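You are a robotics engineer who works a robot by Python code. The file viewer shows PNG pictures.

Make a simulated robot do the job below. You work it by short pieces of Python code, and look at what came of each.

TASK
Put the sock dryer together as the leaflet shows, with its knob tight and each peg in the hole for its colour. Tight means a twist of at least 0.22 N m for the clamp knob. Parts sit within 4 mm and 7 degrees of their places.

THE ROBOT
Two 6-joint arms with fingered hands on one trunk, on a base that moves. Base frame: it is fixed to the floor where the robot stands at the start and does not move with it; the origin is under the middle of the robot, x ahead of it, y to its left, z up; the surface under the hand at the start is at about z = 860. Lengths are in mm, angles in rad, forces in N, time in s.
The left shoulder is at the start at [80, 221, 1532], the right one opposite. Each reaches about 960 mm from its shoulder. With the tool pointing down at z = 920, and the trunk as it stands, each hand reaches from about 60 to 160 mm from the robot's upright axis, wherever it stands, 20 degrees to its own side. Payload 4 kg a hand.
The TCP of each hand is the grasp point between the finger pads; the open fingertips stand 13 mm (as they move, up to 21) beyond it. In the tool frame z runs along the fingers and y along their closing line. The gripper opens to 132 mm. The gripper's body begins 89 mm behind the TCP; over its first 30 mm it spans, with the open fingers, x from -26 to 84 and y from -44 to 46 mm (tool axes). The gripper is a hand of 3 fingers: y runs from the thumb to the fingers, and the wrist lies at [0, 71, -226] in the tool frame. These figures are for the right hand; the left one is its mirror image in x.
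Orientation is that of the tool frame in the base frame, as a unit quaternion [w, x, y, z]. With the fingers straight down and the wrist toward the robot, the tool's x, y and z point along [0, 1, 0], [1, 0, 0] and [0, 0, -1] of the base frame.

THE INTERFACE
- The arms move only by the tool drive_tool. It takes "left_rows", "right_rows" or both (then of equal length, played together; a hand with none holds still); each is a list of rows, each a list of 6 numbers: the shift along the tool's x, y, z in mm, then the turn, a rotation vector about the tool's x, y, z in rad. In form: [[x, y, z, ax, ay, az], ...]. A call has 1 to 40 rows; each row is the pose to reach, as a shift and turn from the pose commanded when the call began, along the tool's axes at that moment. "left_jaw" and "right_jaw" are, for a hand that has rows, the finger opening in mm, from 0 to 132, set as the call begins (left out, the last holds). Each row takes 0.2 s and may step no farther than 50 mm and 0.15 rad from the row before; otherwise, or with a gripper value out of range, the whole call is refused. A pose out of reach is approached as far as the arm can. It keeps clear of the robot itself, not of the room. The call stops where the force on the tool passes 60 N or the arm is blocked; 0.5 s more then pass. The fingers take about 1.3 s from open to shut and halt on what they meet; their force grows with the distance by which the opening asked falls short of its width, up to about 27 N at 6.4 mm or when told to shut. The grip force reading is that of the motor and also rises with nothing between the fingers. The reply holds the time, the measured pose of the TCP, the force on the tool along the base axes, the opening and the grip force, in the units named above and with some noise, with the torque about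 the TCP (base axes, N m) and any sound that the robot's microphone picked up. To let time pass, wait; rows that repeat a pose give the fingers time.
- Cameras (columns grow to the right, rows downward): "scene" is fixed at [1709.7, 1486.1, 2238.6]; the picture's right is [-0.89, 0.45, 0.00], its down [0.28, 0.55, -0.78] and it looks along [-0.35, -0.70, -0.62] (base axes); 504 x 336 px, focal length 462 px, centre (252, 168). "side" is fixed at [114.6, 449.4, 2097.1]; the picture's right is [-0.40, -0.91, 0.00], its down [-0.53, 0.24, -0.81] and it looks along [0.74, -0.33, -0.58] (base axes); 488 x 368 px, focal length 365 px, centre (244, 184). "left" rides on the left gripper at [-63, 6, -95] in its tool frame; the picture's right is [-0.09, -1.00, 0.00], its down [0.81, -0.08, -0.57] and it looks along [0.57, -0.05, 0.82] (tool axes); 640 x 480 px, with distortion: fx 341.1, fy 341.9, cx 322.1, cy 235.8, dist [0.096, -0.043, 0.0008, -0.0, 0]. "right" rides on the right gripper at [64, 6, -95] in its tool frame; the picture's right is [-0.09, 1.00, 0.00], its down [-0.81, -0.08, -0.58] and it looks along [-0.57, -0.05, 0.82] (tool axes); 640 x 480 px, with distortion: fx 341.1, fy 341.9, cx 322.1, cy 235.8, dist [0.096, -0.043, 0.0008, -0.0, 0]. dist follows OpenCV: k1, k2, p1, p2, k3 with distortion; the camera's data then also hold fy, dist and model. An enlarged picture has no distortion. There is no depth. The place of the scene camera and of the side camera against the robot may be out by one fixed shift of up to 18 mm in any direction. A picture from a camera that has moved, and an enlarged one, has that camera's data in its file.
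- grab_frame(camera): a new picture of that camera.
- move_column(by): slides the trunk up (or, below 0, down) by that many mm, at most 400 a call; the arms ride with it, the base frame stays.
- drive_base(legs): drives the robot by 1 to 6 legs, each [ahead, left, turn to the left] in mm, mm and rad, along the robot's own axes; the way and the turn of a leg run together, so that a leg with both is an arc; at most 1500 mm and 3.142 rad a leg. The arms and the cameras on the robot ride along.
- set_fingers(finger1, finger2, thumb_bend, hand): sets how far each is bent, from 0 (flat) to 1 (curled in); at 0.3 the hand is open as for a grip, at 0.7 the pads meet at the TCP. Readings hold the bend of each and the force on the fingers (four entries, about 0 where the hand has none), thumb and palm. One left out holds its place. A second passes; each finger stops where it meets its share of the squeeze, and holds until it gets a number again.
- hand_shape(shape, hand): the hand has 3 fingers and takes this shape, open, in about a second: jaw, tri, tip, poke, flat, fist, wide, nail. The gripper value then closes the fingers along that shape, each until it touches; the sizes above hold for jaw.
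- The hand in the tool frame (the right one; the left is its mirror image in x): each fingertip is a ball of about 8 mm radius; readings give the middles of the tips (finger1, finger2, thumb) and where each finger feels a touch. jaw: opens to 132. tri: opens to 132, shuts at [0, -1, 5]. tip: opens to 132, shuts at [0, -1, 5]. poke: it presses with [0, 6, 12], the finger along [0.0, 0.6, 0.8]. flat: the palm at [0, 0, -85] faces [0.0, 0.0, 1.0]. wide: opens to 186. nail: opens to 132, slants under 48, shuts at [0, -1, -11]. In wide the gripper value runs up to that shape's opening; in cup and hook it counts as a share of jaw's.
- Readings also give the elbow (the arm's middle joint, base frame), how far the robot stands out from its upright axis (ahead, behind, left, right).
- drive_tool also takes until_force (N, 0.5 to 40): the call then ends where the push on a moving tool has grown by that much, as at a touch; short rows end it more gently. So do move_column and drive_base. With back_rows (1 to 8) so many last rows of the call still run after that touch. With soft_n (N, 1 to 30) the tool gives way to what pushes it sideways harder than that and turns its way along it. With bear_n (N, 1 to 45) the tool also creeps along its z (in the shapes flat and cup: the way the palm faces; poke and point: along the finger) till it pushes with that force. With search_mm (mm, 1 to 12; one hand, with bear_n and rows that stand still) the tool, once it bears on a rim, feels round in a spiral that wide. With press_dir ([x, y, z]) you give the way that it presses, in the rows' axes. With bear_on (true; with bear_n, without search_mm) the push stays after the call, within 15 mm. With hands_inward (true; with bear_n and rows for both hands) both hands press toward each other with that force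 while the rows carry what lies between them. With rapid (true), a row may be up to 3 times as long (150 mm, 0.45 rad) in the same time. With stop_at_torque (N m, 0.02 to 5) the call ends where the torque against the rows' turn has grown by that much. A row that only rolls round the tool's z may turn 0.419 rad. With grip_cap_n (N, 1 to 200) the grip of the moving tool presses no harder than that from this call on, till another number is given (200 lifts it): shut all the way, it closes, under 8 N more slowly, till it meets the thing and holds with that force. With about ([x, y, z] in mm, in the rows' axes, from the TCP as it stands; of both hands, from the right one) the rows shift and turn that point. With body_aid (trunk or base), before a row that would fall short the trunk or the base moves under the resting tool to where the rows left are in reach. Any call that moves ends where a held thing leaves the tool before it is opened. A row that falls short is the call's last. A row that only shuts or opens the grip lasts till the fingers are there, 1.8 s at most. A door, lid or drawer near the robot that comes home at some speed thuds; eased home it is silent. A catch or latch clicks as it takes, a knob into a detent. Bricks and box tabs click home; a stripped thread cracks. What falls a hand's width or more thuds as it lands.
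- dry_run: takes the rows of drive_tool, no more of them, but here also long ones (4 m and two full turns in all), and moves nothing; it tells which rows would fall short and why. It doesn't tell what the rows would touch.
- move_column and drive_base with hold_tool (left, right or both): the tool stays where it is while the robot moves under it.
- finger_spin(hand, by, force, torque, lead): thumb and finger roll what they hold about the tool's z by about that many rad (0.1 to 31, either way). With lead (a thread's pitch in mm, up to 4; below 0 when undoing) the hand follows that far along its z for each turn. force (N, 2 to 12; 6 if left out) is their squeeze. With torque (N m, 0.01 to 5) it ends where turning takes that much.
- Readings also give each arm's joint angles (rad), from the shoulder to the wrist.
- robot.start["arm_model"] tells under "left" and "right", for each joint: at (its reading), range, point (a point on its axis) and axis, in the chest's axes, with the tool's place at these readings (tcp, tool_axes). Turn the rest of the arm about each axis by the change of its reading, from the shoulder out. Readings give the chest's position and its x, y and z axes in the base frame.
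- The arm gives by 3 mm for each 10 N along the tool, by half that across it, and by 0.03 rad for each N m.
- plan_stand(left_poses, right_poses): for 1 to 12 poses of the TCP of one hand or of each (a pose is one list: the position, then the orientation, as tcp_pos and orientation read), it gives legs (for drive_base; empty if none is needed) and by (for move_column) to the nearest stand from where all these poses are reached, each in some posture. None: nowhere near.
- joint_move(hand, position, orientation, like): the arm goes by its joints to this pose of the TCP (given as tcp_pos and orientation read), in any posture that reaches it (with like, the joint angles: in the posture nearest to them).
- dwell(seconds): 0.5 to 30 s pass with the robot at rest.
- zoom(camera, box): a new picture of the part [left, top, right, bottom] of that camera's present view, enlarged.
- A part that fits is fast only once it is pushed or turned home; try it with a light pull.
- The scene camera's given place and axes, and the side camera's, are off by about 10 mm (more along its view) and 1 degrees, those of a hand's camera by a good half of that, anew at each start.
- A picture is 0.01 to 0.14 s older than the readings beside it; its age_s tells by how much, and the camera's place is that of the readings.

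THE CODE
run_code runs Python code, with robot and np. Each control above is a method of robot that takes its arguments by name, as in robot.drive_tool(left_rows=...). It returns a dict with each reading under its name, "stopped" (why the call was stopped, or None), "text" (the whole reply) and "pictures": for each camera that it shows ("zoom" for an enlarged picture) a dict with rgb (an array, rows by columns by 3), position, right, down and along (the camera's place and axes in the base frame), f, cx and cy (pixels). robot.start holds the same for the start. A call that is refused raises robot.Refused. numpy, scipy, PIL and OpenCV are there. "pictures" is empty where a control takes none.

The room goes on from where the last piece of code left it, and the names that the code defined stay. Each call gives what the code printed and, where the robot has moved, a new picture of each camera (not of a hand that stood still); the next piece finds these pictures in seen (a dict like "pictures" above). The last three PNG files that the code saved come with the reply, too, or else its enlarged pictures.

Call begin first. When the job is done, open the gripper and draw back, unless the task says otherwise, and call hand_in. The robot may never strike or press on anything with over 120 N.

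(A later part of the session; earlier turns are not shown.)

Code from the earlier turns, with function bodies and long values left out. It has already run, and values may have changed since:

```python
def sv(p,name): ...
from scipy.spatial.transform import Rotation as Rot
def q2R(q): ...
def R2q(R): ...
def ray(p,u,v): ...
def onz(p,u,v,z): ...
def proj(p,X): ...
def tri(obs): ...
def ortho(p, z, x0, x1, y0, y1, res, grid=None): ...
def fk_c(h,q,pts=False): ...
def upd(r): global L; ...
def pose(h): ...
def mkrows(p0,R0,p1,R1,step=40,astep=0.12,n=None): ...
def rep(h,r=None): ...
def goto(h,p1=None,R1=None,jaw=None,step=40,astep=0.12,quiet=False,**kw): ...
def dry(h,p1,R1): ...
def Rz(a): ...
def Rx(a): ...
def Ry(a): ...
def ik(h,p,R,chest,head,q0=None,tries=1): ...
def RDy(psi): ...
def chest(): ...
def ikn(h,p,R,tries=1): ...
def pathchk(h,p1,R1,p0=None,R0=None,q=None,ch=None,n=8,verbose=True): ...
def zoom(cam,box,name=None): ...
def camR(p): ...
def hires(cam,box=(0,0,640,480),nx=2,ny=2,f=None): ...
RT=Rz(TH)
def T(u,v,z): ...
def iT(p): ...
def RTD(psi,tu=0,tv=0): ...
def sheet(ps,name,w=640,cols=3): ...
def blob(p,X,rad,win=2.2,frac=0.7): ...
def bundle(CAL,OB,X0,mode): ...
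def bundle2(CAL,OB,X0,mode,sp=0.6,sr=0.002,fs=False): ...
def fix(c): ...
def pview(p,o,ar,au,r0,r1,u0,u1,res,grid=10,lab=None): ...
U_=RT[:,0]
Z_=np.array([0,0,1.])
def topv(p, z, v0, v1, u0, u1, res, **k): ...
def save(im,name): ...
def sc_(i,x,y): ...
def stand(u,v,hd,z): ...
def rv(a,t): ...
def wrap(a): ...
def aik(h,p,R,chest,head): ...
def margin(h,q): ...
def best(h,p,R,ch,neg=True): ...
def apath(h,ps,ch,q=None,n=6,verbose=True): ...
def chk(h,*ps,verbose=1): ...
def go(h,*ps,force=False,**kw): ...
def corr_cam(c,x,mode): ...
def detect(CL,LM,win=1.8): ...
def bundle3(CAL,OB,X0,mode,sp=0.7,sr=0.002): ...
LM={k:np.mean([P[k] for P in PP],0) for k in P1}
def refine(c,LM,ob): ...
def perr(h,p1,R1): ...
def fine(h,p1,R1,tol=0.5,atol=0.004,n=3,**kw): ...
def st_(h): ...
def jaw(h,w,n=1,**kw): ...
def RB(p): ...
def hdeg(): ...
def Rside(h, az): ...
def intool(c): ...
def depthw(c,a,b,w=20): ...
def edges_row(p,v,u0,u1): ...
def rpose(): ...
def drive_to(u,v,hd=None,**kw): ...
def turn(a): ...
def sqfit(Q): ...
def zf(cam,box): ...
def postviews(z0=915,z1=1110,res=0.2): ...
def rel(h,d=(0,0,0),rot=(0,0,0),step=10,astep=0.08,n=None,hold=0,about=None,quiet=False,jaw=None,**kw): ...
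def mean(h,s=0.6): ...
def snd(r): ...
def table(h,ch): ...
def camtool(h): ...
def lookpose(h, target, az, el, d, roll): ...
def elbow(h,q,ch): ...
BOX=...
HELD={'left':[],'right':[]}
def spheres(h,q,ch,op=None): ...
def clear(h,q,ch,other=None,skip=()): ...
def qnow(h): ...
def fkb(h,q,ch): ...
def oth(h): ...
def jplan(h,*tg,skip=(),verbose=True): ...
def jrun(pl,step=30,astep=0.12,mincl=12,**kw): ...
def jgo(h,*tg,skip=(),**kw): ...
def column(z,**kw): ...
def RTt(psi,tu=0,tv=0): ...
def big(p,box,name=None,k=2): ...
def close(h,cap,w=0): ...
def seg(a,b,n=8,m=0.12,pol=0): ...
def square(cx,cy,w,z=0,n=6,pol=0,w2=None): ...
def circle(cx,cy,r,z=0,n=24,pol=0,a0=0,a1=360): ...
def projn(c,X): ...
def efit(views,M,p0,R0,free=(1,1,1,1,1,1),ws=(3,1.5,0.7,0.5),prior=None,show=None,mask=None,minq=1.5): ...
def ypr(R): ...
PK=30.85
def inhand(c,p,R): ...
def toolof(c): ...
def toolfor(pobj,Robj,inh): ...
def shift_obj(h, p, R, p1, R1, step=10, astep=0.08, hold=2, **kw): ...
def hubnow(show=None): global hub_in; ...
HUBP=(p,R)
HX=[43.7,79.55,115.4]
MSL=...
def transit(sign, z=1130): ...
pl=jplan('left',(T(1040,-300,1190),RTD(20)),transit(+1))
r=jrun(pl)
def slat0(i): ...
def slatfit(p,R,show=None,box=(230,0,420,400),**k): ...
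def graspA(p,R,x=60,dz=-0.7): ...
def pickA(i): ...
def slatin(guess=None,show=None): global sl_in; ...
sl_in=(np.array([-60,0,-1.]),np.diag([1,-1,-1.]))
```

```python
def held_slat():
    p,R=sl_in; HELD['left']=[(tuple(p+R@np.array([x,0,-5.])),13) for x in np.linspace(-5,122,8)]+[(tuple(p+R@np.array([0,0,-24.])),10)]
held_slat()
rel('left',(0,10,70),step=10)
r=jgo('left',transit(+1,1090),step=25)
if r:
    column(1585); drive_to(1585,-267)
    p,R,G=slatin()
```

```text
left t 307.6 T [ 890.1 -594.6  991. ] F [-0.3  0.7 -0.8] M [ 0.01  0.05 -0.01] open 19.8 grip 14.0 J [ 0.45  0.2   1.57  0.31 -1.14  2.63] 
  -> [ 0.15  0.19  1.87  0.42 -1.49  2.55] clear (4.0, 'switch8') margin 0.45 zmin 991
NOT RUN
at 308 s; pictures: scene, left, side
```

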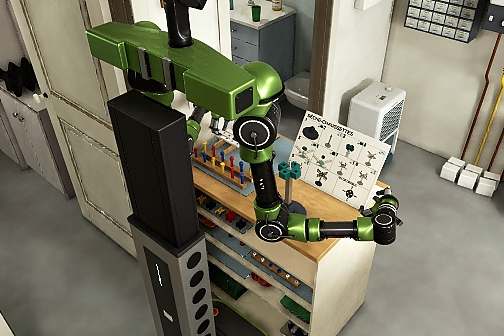

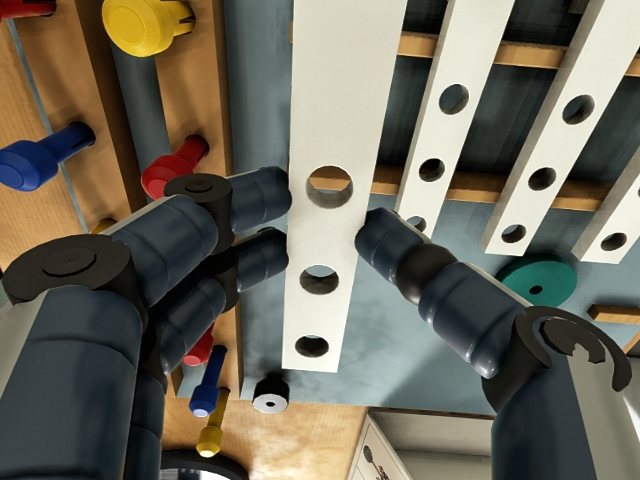

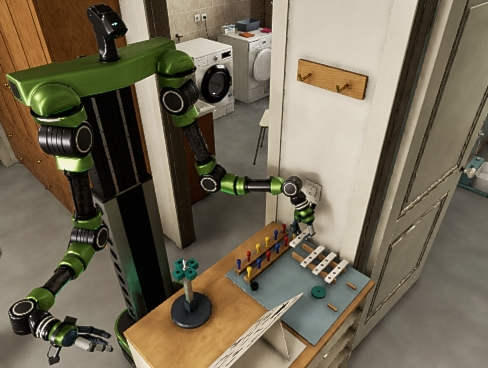

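```python
rel('left',(0,60,0),step=12)
r=jgo('left',transit(+1,1090),step=25)
if r:
    column(1585); drive_to(1585,-267)
    p,R,G=slatin()
```

```text
left t 309.1 T [ 891.  -531.7  991.3] F [-0.4  0.1 -0.6] M [ 0.07 -0.02  0.  ] open 19.8 grip 14.0 J [ 0.32  0.13  1.65  0.23 -1.12  2.77] 
  -> [ 0.16  0.19  1.87  0.42 -1.49  2.55] clear (49.0, 'slats19') margin 0.45 zmin 991
left t 311.0 T [ 888.4 -426.2 1088.4] F [ 0.6 -0.3  1. ] M [-0.01 -0.01 -0.02] open 20.0 grip 14.3 J [ 0.16  0.18  1.89  0.43 -1.5   2.55] 
chest 1582.0 None
robot [1589.8 -268.4 -179.4] None stands out [623.0, 290.0, 343.0, 608.0]
slat [1000.05 -579.02 1123.9 ] [60.91  1.22 -1.37] {'n': 95, 'N': 128, 'med': 0.073, 'inl': 89} in hand [-60.39   0.23   0.05] [ 1.51 -0.27  0.37]
at 315 s; pictures: scene, right, left, side, 415_zoom.png, 416_zoom.png
```

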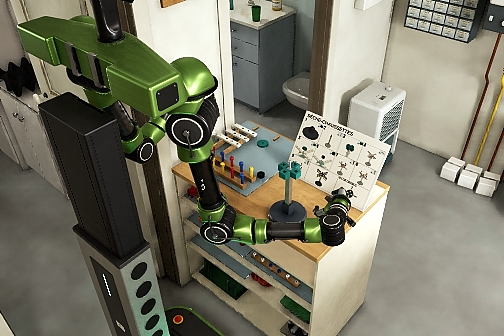

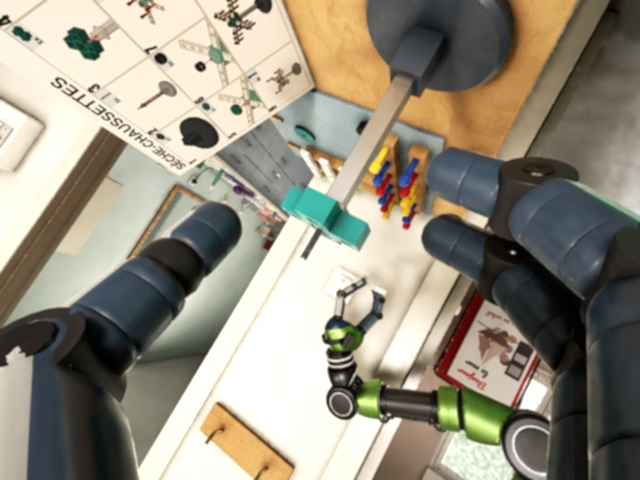

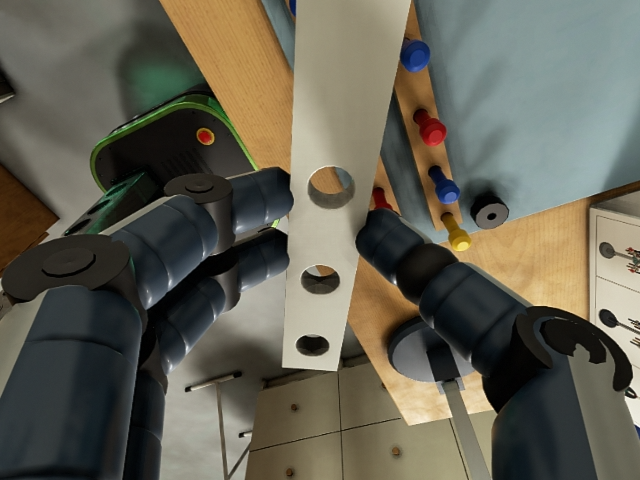

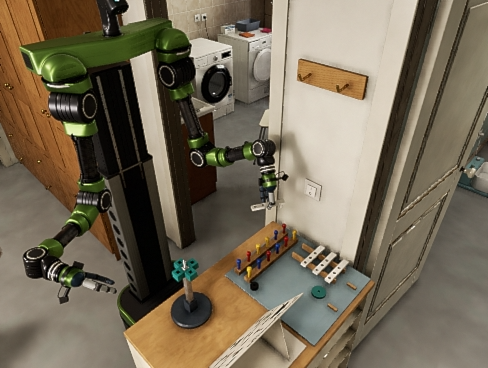

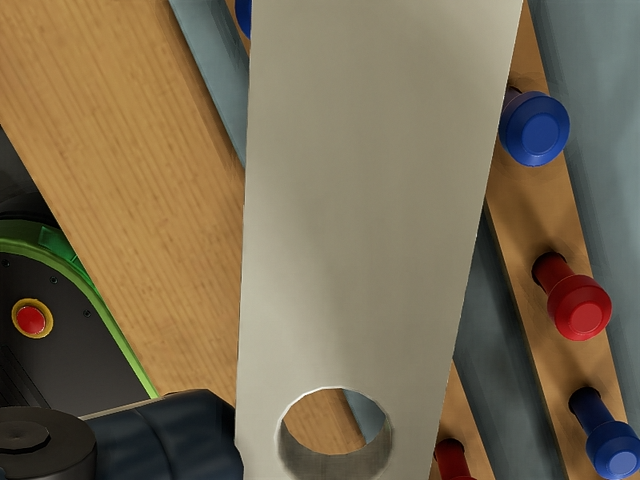

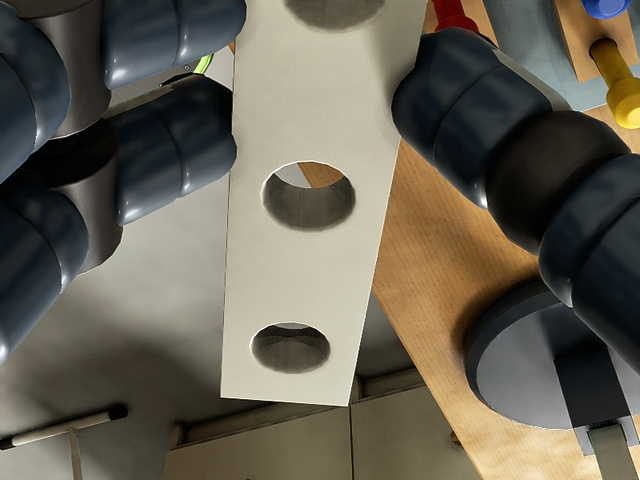

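```python
def pocket(k,z=1121.8): # k: 0:+u 1:+v 2:-u 3:-v
    R=HUBP[1]@Rz(90*k); R=RT@Rz(ypr(R)[0]); p=HUBP[0]+R[:,0]*PK; p[2]=z; return p,R
pk,Rk=pocket(0)
pt1=toolfor(pk+[0,0,50]+Rk[:,0]*20+T(0,-90,0),Rk,sl_in); pt2=toolfor(pk+[0,0,45],Rk,sl_in)
r=jgo('left',pt1,pt2,step=25,mincl=5)
p,R,G=slatin()
shift_obj('left',p,R,pk+[0,0,29.5],Rk,step=5)
p,R,G=slatin(); print('target',iT(pk),ypr(Rk))
Pr=zf('right',[270,170,400,310]); sv(Pr,'a.png')
```

```text
-> [-0.59  0.31  1.86  0.57 -1.74  2.35] clear (48.0, 'hub19') margin 0.27 zmin 1127
  -> [-0.72  0.47  1.59  0.5  -1.59  2.38] clear (5.0, 'stud11') margin 0.42 zmin 1166
left t 320.5 T [1116.9  -86.3 1164.9] F [-1.4 -0.3 -0.8] M [ 0.03 -0.01 -0.02] open 20.4 grip 14.3 J [-0.72  0.46  1.61  0.5  -1.6   2.4 ] 
slat [1056.88  -85.7  1163.54] [-0.76  0.21  1.26] {'n': 99, 'N': 128, 'med': 0.036, 'inl': 97} in hand [-60.63   0.24  -0.37] [ 0.55 -0.07  0.35]
left t 321.6 T [1113.3  -82.9 1153.5] F [ 0.2  0.2 -0.8] M [-0.02 -0.05  0.01] open 20.4 grip 14.3 J [-0.72  0.46  1.58  0.52 -1.56  2.37] 
slat [1052.9   -81.3  1151.97] [-1.35 -0.03 -0.01] {'n': 92, 'N': 128, 'med': 0.031, 'inl': 88} in hand [-60.69   0.25  -0.47] [ 0.63 -0.05  0.34]
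target [1054.325  -82.93  1121.8  ] [-1.02  0.    0.  ]
at 322 s; pictures: scene, left, side, a.png
```

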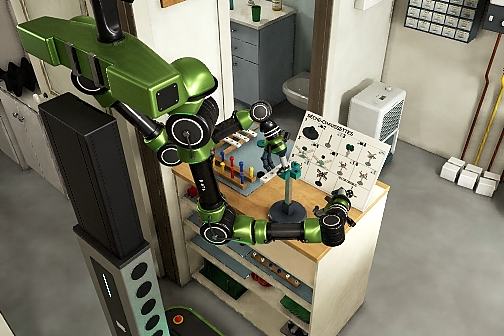

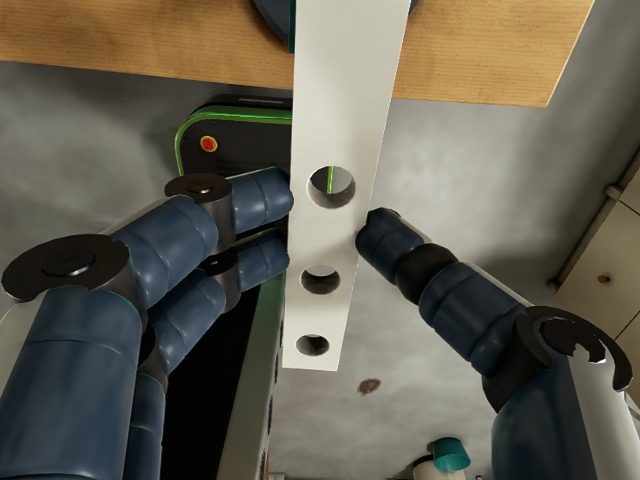

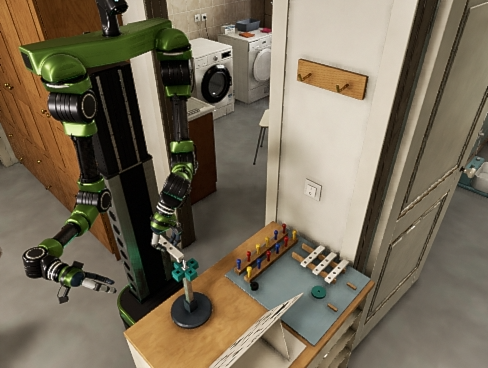

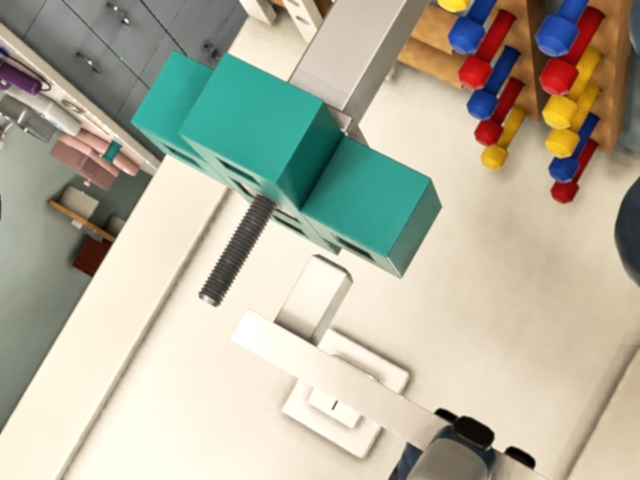

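```python
def servo(h,meas,p1,R1,tol=0.5,n=4,gain=0.75):
    for i in range(n+1):
        upd(robot.dwell(seconds=0.6)); p,R,G=meas(); e=iT(p1-p); w=Rot.from_matrix(R1@R.T).as_rotvec()
        if (np.abs(e[:2]).max()<tol and abs(e[2])<1.5 and np.linalg.norm(w)<0.012) or i==n: break
        shift_obj(h,p,R,p+gain*(p1-p),Rot.from_rotvec(gain*w).as_matrix()@R,step=5,hold=3)
    return p,R
p,R=servo('left',slatin,pk+[0,0,27],Rk)
Pr=zf('right',[290,190,380,280]); sv(Pr,'a.png')
r=rel('left',(0,0,-31),step=1.2,until_force=3); snd(r); p,R,G=slatin()
Pr=zf('right',[270,170,400,310]); sv(Pr,'b.png')
```

```text
slat [1052.89  -81.34 1151.95] [-1.35 -0.01 -0.01] {'n': 99, 'N': 128, 'med': 0.032, 'inl': 97} in hand [-60.66   0.24  -0.46] [ 0.63 -0.05  0.34]
left t 323.3 T [1114.   -85.1 1150.8] F [-0.6 -0.3 -0.5] M [0.   0.01 0.06] open 20.4 grip 13.8 J [-0.71  0.45  1.58  0.52 -1.56  2.36] 
slat [1053.76  -82.97 1148.24] [-1.   -0.64 -0.07] {'n': 98, 'N': 128, 'med': 0.04, 'inl': 96} in hand [-60.71   0.63   0.26] [ 0.71 -0.66  0.63]
left t 324.8 T [1113.5  -85.3 1150.8] F [ 0.7  0.1 -1. ] M [ 0.02  0.01 -0.03] open 20.0 grip 13.9 J [-0.71  0.44  1.59  0.52 -1.55  2.37] 
slat [1053.83  -84.41 1147.79] [-0.38 -0.51 -0.91] {'n': 93, 'N': 128, 'med': 0.037, 'inl': 91} in hand [-60.64   0.8    0.63] [ 1.23 -0.9   0.75]
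left t 326.3 T [1114.5  -84.7 1149.9] F [ 0.7 -0.9 -1.9] M [-0.01  0.   -0.02] open 20.0 grip 13.8 J [-0.72  0.44  1.59  0.5  -1.55  2.36] 
slat [1054.73  -82.7  1148.12] [-0.9   0.08 -0.16] {'n': 85, 'N': 128, 'med': 0.029, 'inl': 83} in hand [-60.68   0.8    0.63] [ 1.24 -0.91  0.74]
left t 332.5 T [1115.5  -84.2 1120.9] F [ 0.  -0.4  0.7] M [0.01 0.02 0.  ] open 20.0 grip 13.9 J [-0.72  0.42  1.54  0.5  -1.48  2.32] 
slat [1055.02  -82.5  1120.71] [-0.81  1.85  0.09] {'n': 94, 'N': 128, 'med': 0.034, 'inl': 93} in hand [-60.56   0.86  -1.3 ] [0.92 0.82 0.8 ]
at 332 s; pictures: scene, left, side, a.png, b.png
```

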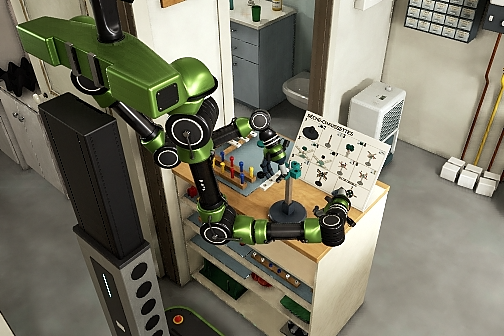

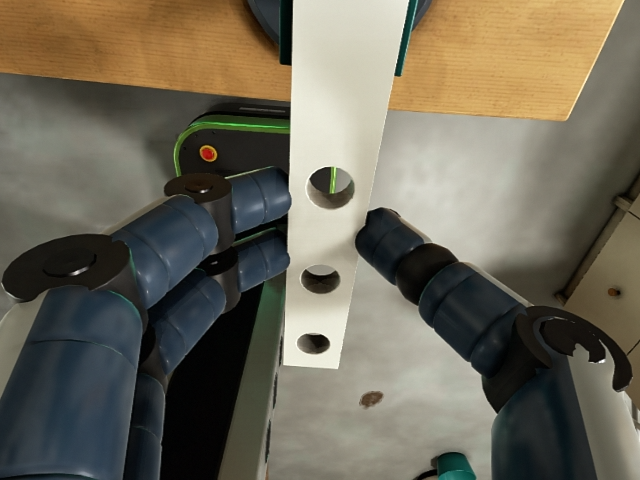

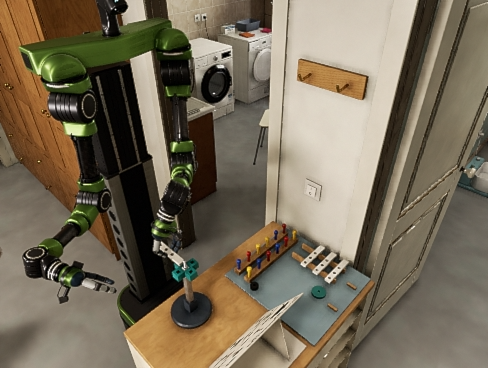

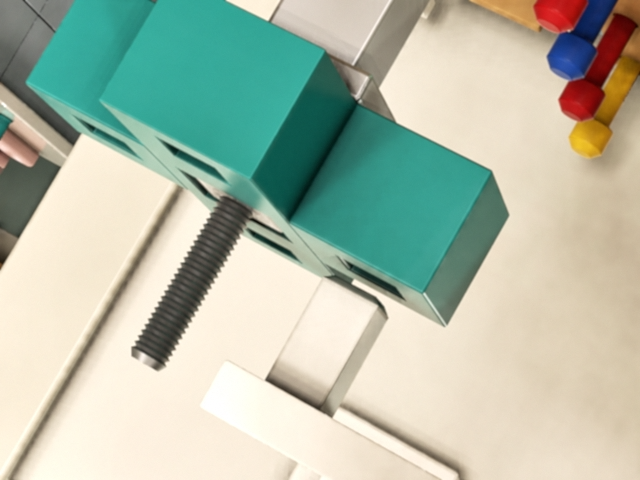

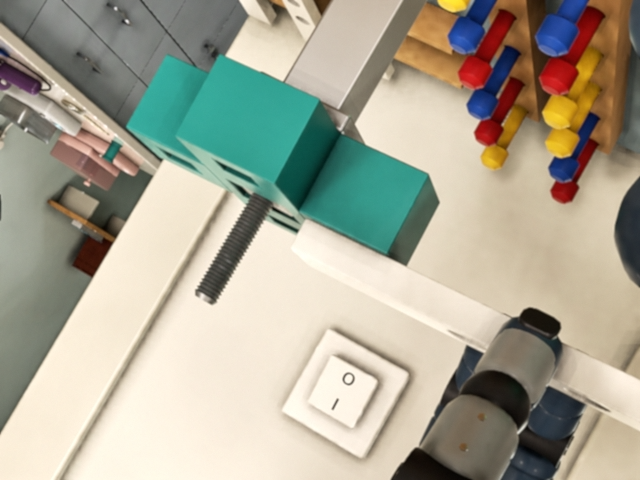

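```python
rel('left',(0,0,1.0),hold=1)
jaw('left',42); HELD['left']=[]
rel('left',(0,0,45),step=8); upd(robot.dwell(seconds=0.6))
p,R,G=slatfit(*pocket(0),show='a.png')
Pr=zf('right',[270,170,460,330]); save(pview(Pr,T(0,-95,0),U_,Z_,970,1200,1070,1160,0.2,grid=5,lab=10),'b.png')
BOX['S+u']=[1040,1187,-98,-68,1108,1123]
```

```text
left t 332.9 T [1115.2  -84.  1120.9] F [-0.7 -0.4  1.2] M [0.   0.   0.01] open 20.0 grip 13.5 J [-0.72  0.42  1.54  0.5  -1.48  2.32] 
left t 334.1 T [1115.1  -83.7 1120.7] F [-0.3 -0.5 -1.3] M [0.   0.03 0.02] open 41.5 grip 0.1 J [-0.72  0.42  1.54  0.5  -1.48  2.32] 
left t 335.7 T [1113.3  -84.4 1165.7] F [ 0.3 -0.   0.5] M [ 0.    0.   -0.02] open 41.7 grip 0.0 J [-0.72  0.46  1.61  0.5  -1.58  2.38] 
slat [1060.61  -83.39 1120.97] [-1.2   5.04  0.69] {'n': 101, 'N': 128, 'med': 0.02, 'inl': 101}
at 336 s; pictures: scene, left, side, a.png, b.png
```

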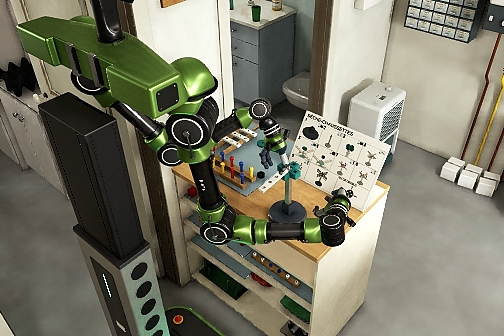

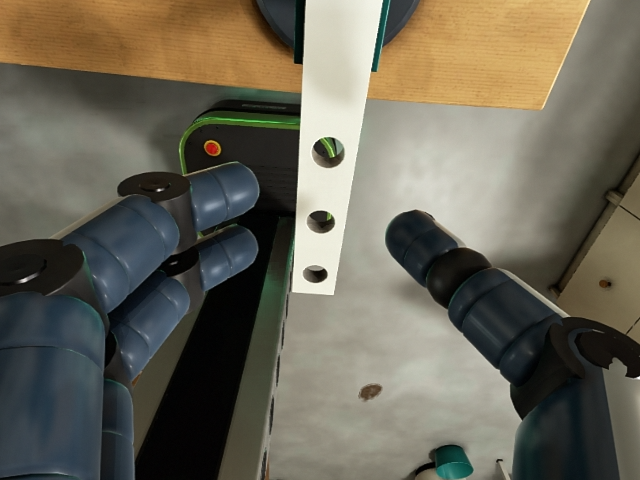

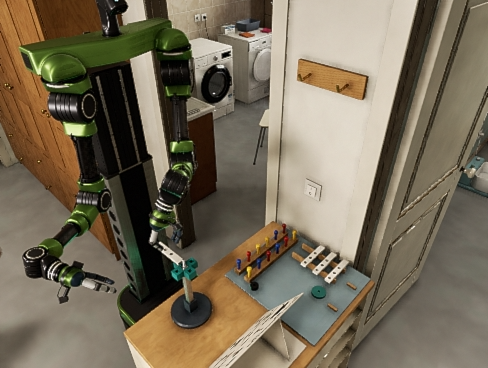

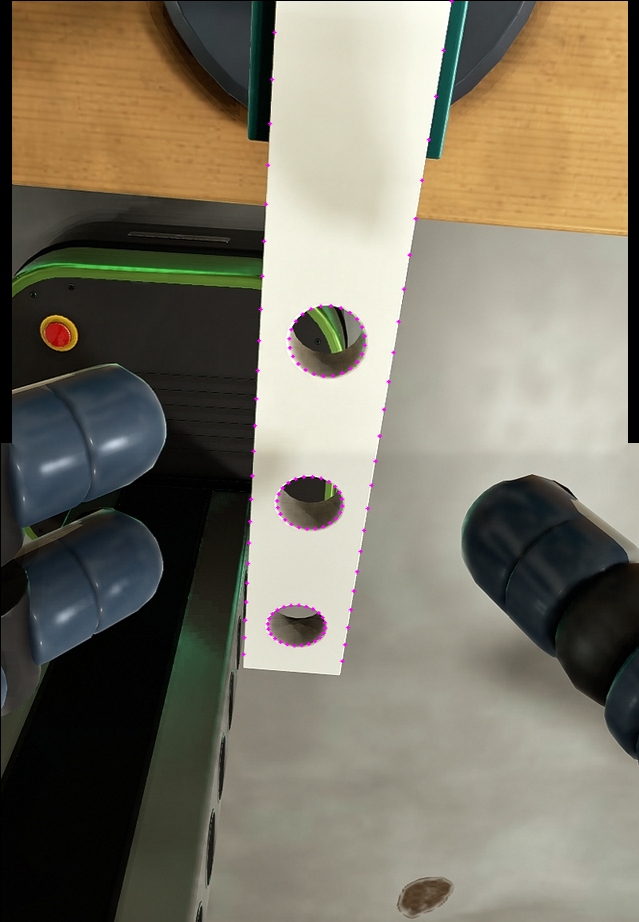

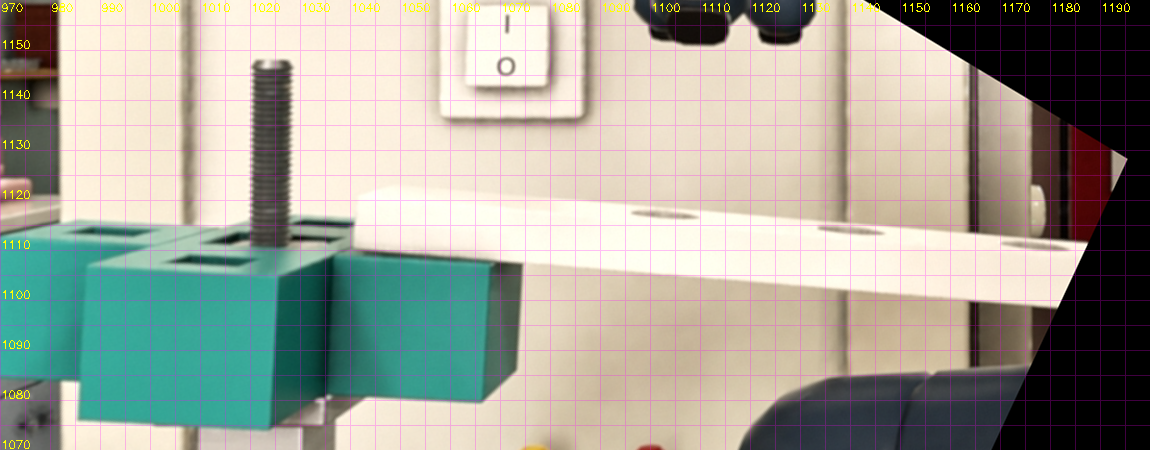

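```python
BOX['S+u']=[1040,1192,-98,-68,1095,1124]
r=jgo('left',(T(1100,-200,1190),pose('left')[1]),transit(+1))
if r:
    drive_to(1448,-170); column(1510)
    ps=pickA(2)
```

```text
-> [-0.5   0.36  1.84  0.61 -1.8   2.29] clear (29.0, 'S+u2') margin 0.21 zmin 1165
  -> [ 0.16  0.19  1.89  0.42 -1.51  2.56] clear (81.0, 'frame210') margin 0.44 zmin 1130
left t 340.3 T [1031.3 -524.  1129.6] F [ 1.  -0.1  0.8] M [-0.04 -0.01  0.02] open 41.6 grip 0.0 J [ 0.15  0.18  1.9   0.42 -1.51  2.57] 
robot [1447.9 -170.1 -179.7] None stands out [624.0, 290.0, 338.0, 607.0]
chest 1509.1 None
  -> [ 0.37  0.36  1.48  0.26 -1.19  2.74] clear (46.0, 'wall8') margin 0.26 zmin 1000
left t 346.6 T [ 826.9 -574.2  997. ] F [ 0.3 -0.1 -0.6] M [ 0.01 -0.03  0.  ] open 35.0 grip 0.1 J [ 0.37  0.35  1.49  0.27 -1.19  2.74] 
left t 348.1 T [ 831.3 -603.8  946.4] F [ 0.1  0.2 -1. ] M [-0.02 -0.02  0.02] open 35.0 grip 0.1 J [ 0.43  0.36  1.33  0.32 -1.05  2.64] 
slat [ 829.19 -664.49  905.61] [89.63  0.    0.  ] {'n': 83, 'N': 128, 'med': 0.091, 'inl': 79}
cam tool vs reading [-1.123  0.361 -1.951]
left t 350.8 T [ 829.6 -604.1  905.7] F [-0.  -0.1  0.2] M [-0.01  0.02 -0.01] open 35.0 grip 0.1 J [ 0.43  0.37  1.18  0.35 -0.94  2.58]
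at 351 s; pictures: scene, right, left, side, a.png
```

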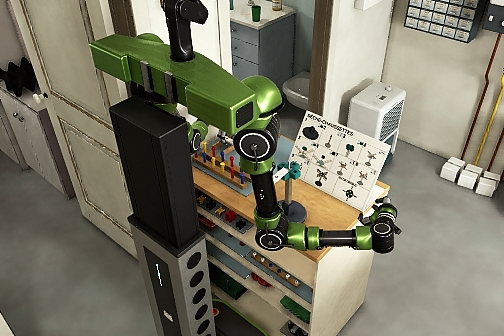

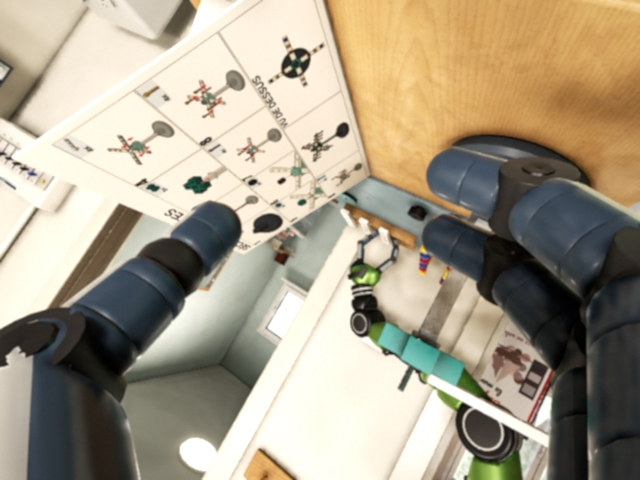

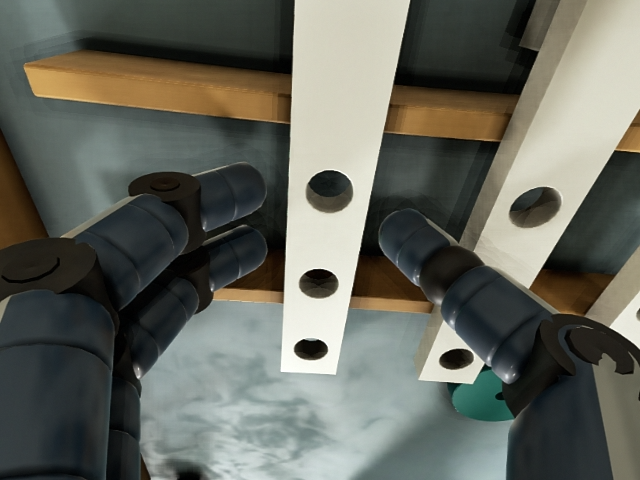

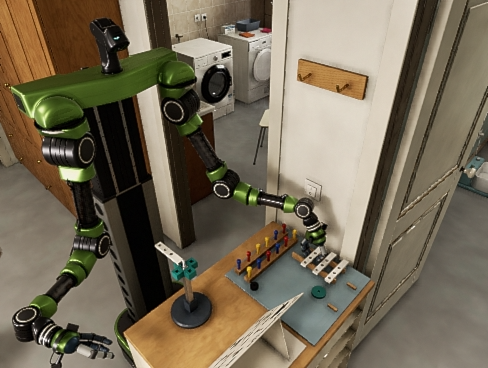

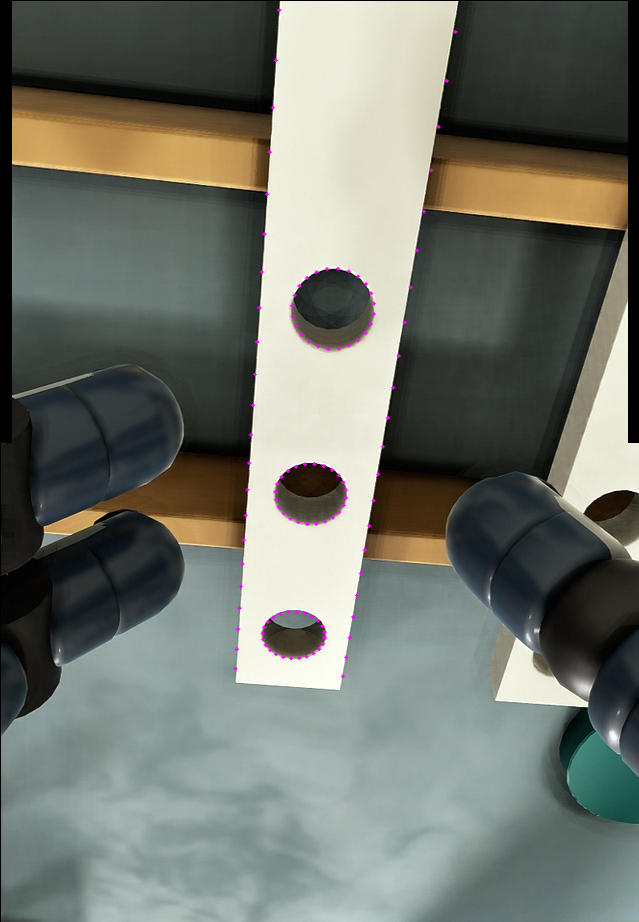

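```python
BOX['slats']=[690,845,-680,-530,870,908]; BOX['knob']=[898,936,-365,-325,870,892]; BOX['disc']=[683,741,-511,-453,870,880]
def liftslat():
    global sl_in
    close('left',14); sl_in=(np.array([-60,0,0.]),np.diag([1,-1,-1.]))
    rel('left',(0,0,15),step=4); slatin(); held_slat(); rel('left',(0,25,50),step=10)
def laydown(u=775,v=-425):
    Rd=RT@Ry(10.3); pd=T(u,v,903)
    pt=toolfor(pd+[0,0,45],Rd,sl_in)
    r=jgo('left',pt,step=25)
    if not r: return
    fine('left',*toolfor(pd+[0,0,8],Rd,sl_in),step=8,n=0)
    p,R=servo('left',slatin,pd+[0,0,6],Rd,tol=2,n=1)
    r=rel('left',(0,0,-9),step=1.0,until_force=2); slatin()
    return pd,Rd
liftslat()
pd,Rd=laydown()
```

```text
left t 352.7 T [ 830.  -604.2  905.6] F [ 0.7 -0.5 -0.4] M [0.02 0.01 0.03] open 19.8 grip 14.0 J [ 0.43  0.37  1.19  0.35 -0.94  2.58] 
 tips [[-12.0, 18.5, 4.3], [12.3, 18.2, 5.1], [0.5, -18.5, 3.3]] touch [[-12.4, 12.5, 4.4], [12.2, 11.9, 4.9], [0.0, -12.2, 4.2]] ff [7.1, 7.1, 0.1, 0.0, 14.1, 0.0]
left t 353.9 T [ 829.3 -604.   920.7] F [-0.4 -0.7 -1.1] M [ 0.01  0.05 -0.02] open 19.8 grip 13.3 J [ 0.43  0.37  1.24  0.34 -0.98  2.6 ] 
slat [ 829.36 -663.13  919.79] [89.21  1.83 -0.55] {'n': 97, 'N': 128, 'med': 0.061, 'inl': 90} in hand [-59.65   1.03  -1.48] [ 1.82 -0.73 -0.07]
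left t 355.6 T [ 828.6 -579.4  970.1] F [ 1.2 -0.   0.3] M [-0.01 -0.01  0.02] open 19.2 grip 13.7 J [ 0.38  0.34  1.42  0.28 -1.12  2.7 ] 
  -> [ 0.19  0.34  1.31  0.69 -1.61  1.35] clear (7.0, 'slats19') margin 0.4 zmin 935
NOT RUN
Traceback (most recent call last):
  File "code100", line 17, in <module>
    pd,Rd=laydown()
    ^^^^^
TypeError: cannot unpack non-iterable NoneType object
at 356 s; pictures: scene, left, side, 469_zoom.png, 470_zoom.png
```

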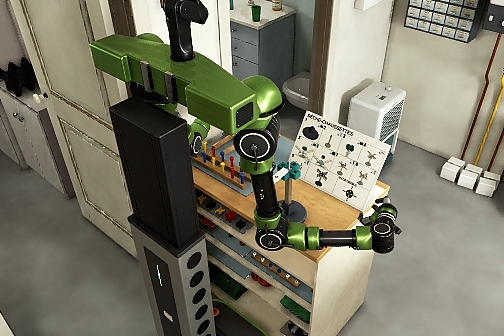

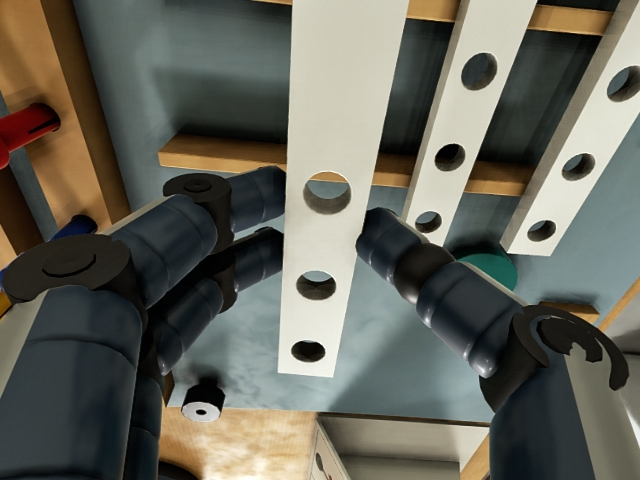

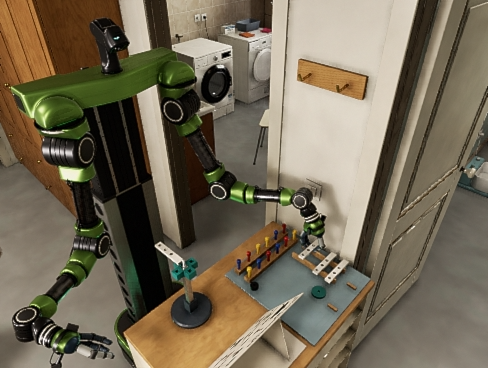

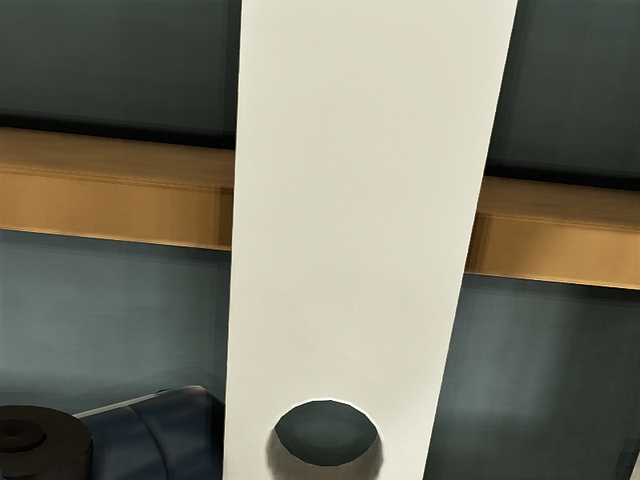

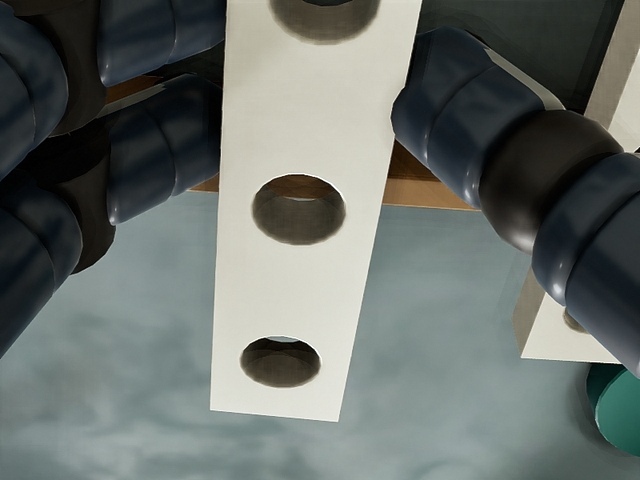

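```python
def laydown(u=775,v=-425):
    Rd=RT@Ry(10.3); pd=T(u,v,903)
    slatin()
    pt=toolfor(pd+[0,0,45],Rd,sl_in)
    r=jgo('left',(T(840,-480,1000),RTD(-45)),pt,step=25)
    if not r: return
    fine('left',*toolfor(pd+[0,0,8],Rd,sl_in),step=8,n=0)
    p,R=servo('left',slatin,pd+[0,0,6],Rd,tol=2,n=1)
    r=rel('left',(0,0,-8),step=1.0,until_force=2); slatin(show='a.png')
    return pd,Rd
pd,Rd=laydown()
```

```text
slat [ 828.22 -638.96  970.07] [89.33  1.67 -0.29] {'n': 94, 'N': 128, 'med': 0.048, 'inl': 91} in hand [-59.63   0.93  -1.63] [ 1.64 -0.54 -0.06]
  -> [ 0.28  0.34  1.5   0.6  -1.48  2.13] clear (30.0, 'slats19') margin 0.53 zmin 970
  -> [ 0.19  0.34  1.31  0.69 -1.61  1.35] clear (39.0, 'table18') margin 0.4 zmin 935
left t 359.2 T [ 833.7 -423.8  934.8] F [ 0.2 -0.7 -1.1] M [0.   0.   0.04] open 19.2 grip 14.0 J [ 0.2   0.33  1.34  0.7  -1.62  1.36] 
left t 360.8 T [ 832.3 -424.2  897.9] F [-0.6  0.1  0.2] M [-0.   -0.01  0.02] open 18.8 grip 13.9 J [ 0.19  0.34  1.22  0.68 -1.53  1.28] 
slat [ 774.48 -422.77  910.58] [-0.06 11.1   2.42] {'n': 90, 'N': 128, 'med': 0.034, 'inl': 89} in hand [-59.67   0.03  -2.27] [-0.31  0.22  0.1 ]
left t 362.3 T [ 834.5 -425.3  898.7] F [-0.8  0.9  0.3] M [ 0.02  0.01 -0.02] open 18.8 grip 14.1 J [ 0.21  0.34  1.2   0.71 -1.55  1.28] 
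slat [ 775.92 -424.94  909.8 ] [ 0.27 10.57  0.77] {'n': 93, 'N': 128, 'med': 0.037, 'inl': 92} in hand [-59.64   0.03  -2.27] [-0.32  0.23  0.1 ]
left t 364.9 T [ 834.4 -425.6  890.4] F [ 0.7 -0.4  0.9] M [ 0.02  0.   -0.03] open 18.5 grip 13.9 J [ 0.21  0.35  1.17  0.71 -1.53  1.26] 
slat [ 776.2  -426.02  901.12] [ 0.42 10.32  0.57] {'n': 88, 'N': 128, 'med': 0.025, 'inl': 88} in hand [-59.68   0.35  -1.92] [-0.12 -0.05  0.22]
at 365 s; pictures: scene, left, side, a.png
```

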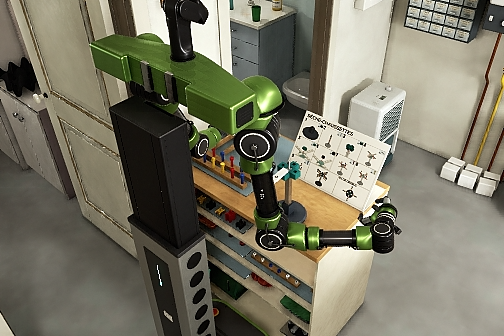

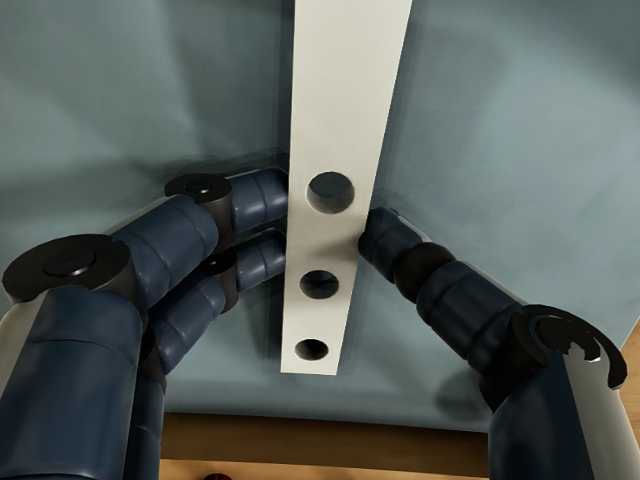

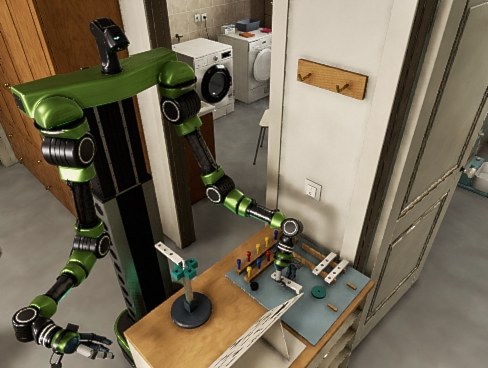

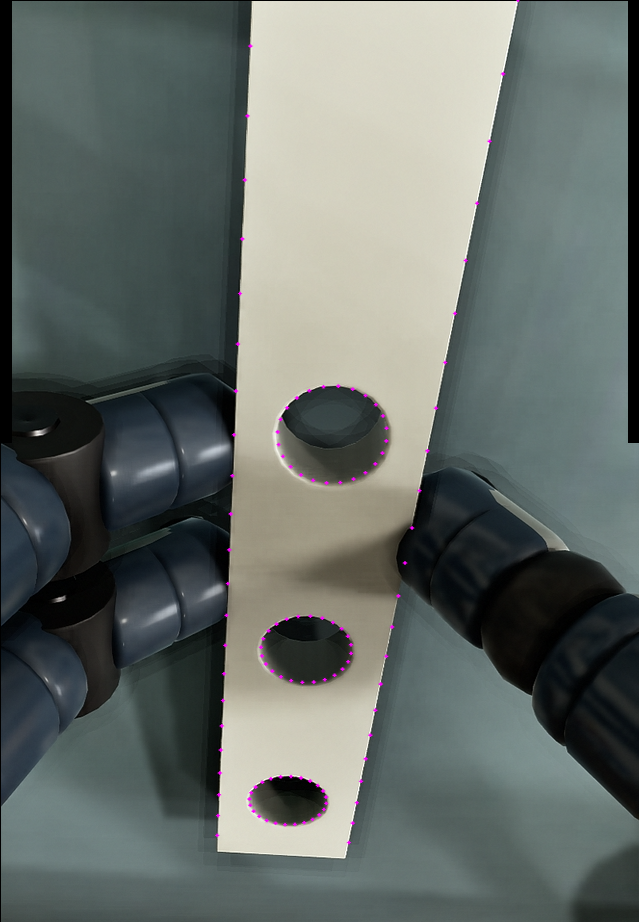

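```python
def graspB(p,R,x=56,dz=0.3):
    Rt=np.array([-R[:,0],R[:,1],-R[:,2]]).T; return p+R@np.array([x,0,dz]),Rt
def regrip(pd,Rd):
    global sl_in
    jaw('left',40); HELD['left']=[]
    rel('left',(5,0,50),step=10)
    pg,Rg=graspB(pd-[0,0,1],Rd)
    r=jgo('left',(pg+[0,0,90],pose('left')[1]),(pg+[0,0,90],Rg),left_jaw=36)
    if not r: return
    fine('left',pg+Rd[:,2]*35,Rg,step=15,n=0); upd(robot.dwell(seconds=0.5))
    p,R,G=slatfit(pd-[0,0,1],Rd,show='a.png',ws=(5,3,1.5,0.7,0.5)); pg,Rg=graspB(p,RT@Rz(ypr(R)[0])@Ry(10.3))
    pt,Rt=toolof(G); print('cam tool vs reading',iT(pt-pose('left')[0]))
    fine('left',pg,Rg,step=8,n=1)
    sl_in=(np.array([56,0,0.]),np.diag([-1,1,-1.])); return slatin()
x=regrip(pd,Rd)
```

```text
left t 366.1 T [ 834.3 -425.5  890.6] F [-0.3  0.3 -0.1] M [0.02 0.02 0.03] open 38.3 grip 0.0 J [ 0.21  0.35  1.17  0.71 -1.53  1.26] 
left t 367.8 T [ 837.4 -426.8  940.6] F [-0.2 -0.2  0. ] M [-0.04  0.01  0.02] open 38.3 grip 0.0 J [ 0.21  0.32  1.35  0.71 -1.65  1.36] 
  -> [ 0.2   0.36  1.41  0.72 -1.72  1.43] clear (55.0, 'table0') margin 0.29 zmin 941
  -> [-0.07  0.34  1.45 -0.71 -1.64 -1.54] clear (80.0, 'leaf23') margin 0.37 zmin 980
left t 375.2 T [ 830.  -424.6  982.4] F [-0.1 -0.4 -0.2] M [-0.   -0.01  0.01] open 35.9 grip 0.1 J [-0.08  0.32  1.48 -0.71 -1.65 -1.54] 
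left t 376.5 T [ 837.  -426.7  927.2] F [-0.4  1.  -0.7] M [-0.03 -0.01  0.  ] open 35.9 grip 0.0 J [-0.07  0.3   1.35 -0.72 -1.53 -1.44] 
slat [ 774.45 -426.26  902.54] [ 0.3  10.74  0.27] {'n': 90, 'N': 128, 'med': 0.032, 'inl': 87}
cam tool vs reading [-0.815 -1.149 -1.845]
left t 379.0 T [ 829.8 -426.2  891.9] F [0.5 0.2 1. ] M [-0.01  0.    0.  ] open 35.9 grip 0.0 J [-0.07  0.33  1.2  -0.71 -1.45 -1.38] 
slat [ 775.13 -425.84  901.59] [ 0.33 10.8  -0.05] {'n': 86, 'N': 128, 'med': 0.041, 'inl': 83} in hand [54.82  1.45 -1.23] [-0.15  0.52  0.07]
at 379 s; pictures: scene, left, side, a.png
```

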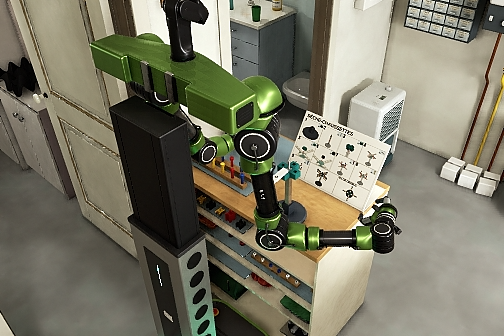

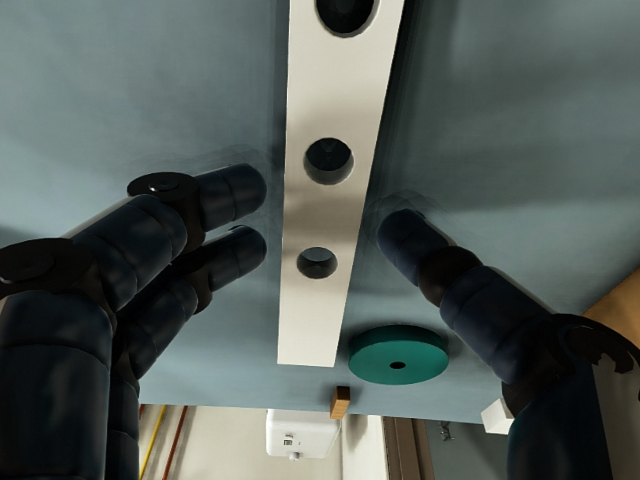

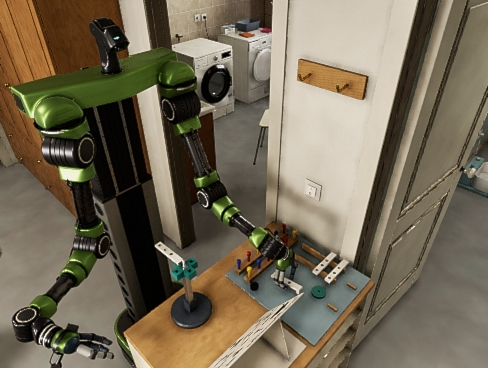

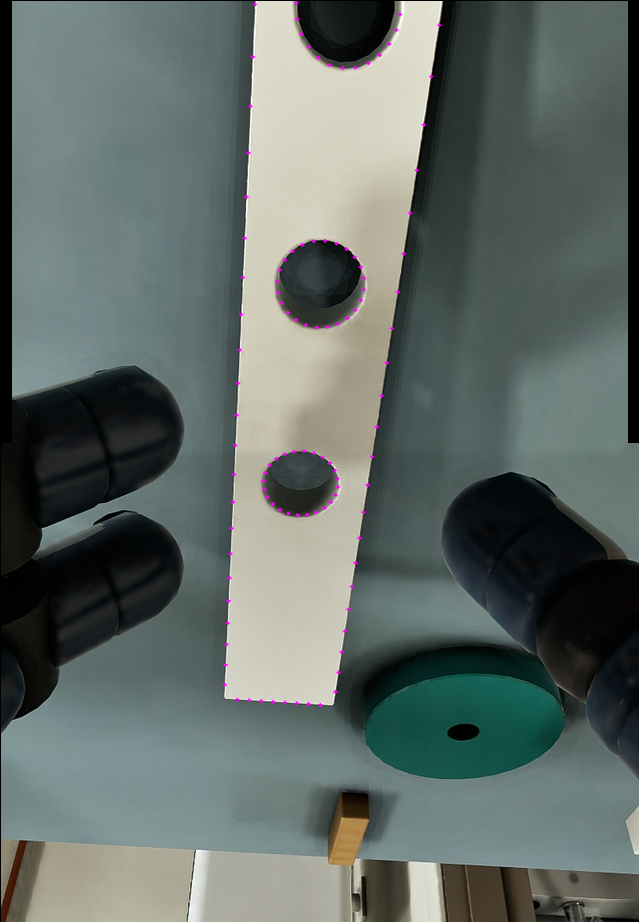

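```python
rel('left',(0,0.8,0.6),hold=2); close('left',14); rel('left',(0,0,15),step=4); slatin(); held_slat(); rel('left',(0,0,70),step=10)
r=jgo('left',transit(-1,1060),transit(+1,1060),step=25,astep=0.1)
if r:
    slatin(); column(1585); drive_to(1545,-260)
    pk,Rk=pocket(2)
    print(best('left',*toolfor(pk+[0,0,0],Rk,sl_in),chest()),best('left',*toolfor(pk+[0,0,45],Rk,sl_in),chest()))
```

```text
left t 379.6 T [ 828.8 -426.3  893.3] F [-0.4 -0.4 -0.3] M [0.01 0.01 0.03] open 35.9 grip 0.0 J [-0.07  0.33  1.2  -0.71 -1.45 -1.38] 
left t 381.7 T [ 828.8 -426.4  893.1] F [-0.3  0.   0.2] M [-0.01  0.02  0.02] open 21.2 grip 13.8 J [-0.07  0.33  1.2  -0.71 -1.45 -1.38] 
 tips [[-12.0, 18.7, 5.0], [11.7, 18.1, 5.0], [0.2, -17.0, 3.0]] touch [[-12.3, 13.1, 5.8], [11.1, 12.4, 4.9], [-0.2, -10.3, 4.3]] ff [6.6, 6.8, 0.0, 0.0, 13.4, 0.0]
left t 383.1 T [ 828.8 -425.2  907.7] F [ 1.1 -0.8  0. ] M [-0.01 -0.01 -0.01] open 21.2 grip 14.2 J [-0.07  0.32  1.26 -0.71 -1.49 -1.4 ] 
slat [ 773.8  -424.21  917.3 ] [ 0.32 10.31  1.01] {'n': 76, 'N': 128, 'med': 0.045, 'inl': 76} in hand [55.09  1.28 -1.13] [-1.26  0.04  0.14]
left t 385.0 T [ 827.1 -424.3  980.4] F [-1.1  0.7 -0.1] M [ 0.03 -0.03  0.03] open 21.1 grip 14.0 J [-0.07  0.33  1.45 -0.71 -1.64 -1.54] 
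  -> [-0.    0.18  1.91 -0.33 -1.47 -2.69] clear (46.0, 'pegs18') margin 0.32 zmin 980
  -> [ 0.16  0.2   1.89  0.42 -1.52  2.56] clear (73.0, 'leaf318') margin 0.44 zmin 1060
left t 400.8 T [ 887.4 -423.  1061. ] F [ 0.3  0.6 -0.2] M [-0.02  0.04 -0.01] open 21.0 grip 14.0 J [ 0.16  0.19  1.91  0.42 -1.53  2.56] 
slat [ 915.15 -374.72 1060.54] [-119.65    0.02   -0.72] {'n': 69, 'N': 128, 'med': 0.061, 'inl': 67} in hand [55.12  0.64 -1.58] [-0.62  0.81  0.18]
chest 1586.1 None
robot [1542.2 -259.5 -179.7] None stands out [623.0, 290.0, 340.0, 608.0]
(np.float64(0.6452419389511663), array([-0.563,  0.718,  0.   ,  1.009,  0.587, -1.362,  2.088])) (np.float64(0.54694261505738), array([-0.563,  0.735,  0.   ,  1.11 ,  0.576, -1.46 ,  2.154]))
at 404 s; pictures: scene, right, left, side, 506_zoom.png, 511_zoom.png, 512_zoom.png
```

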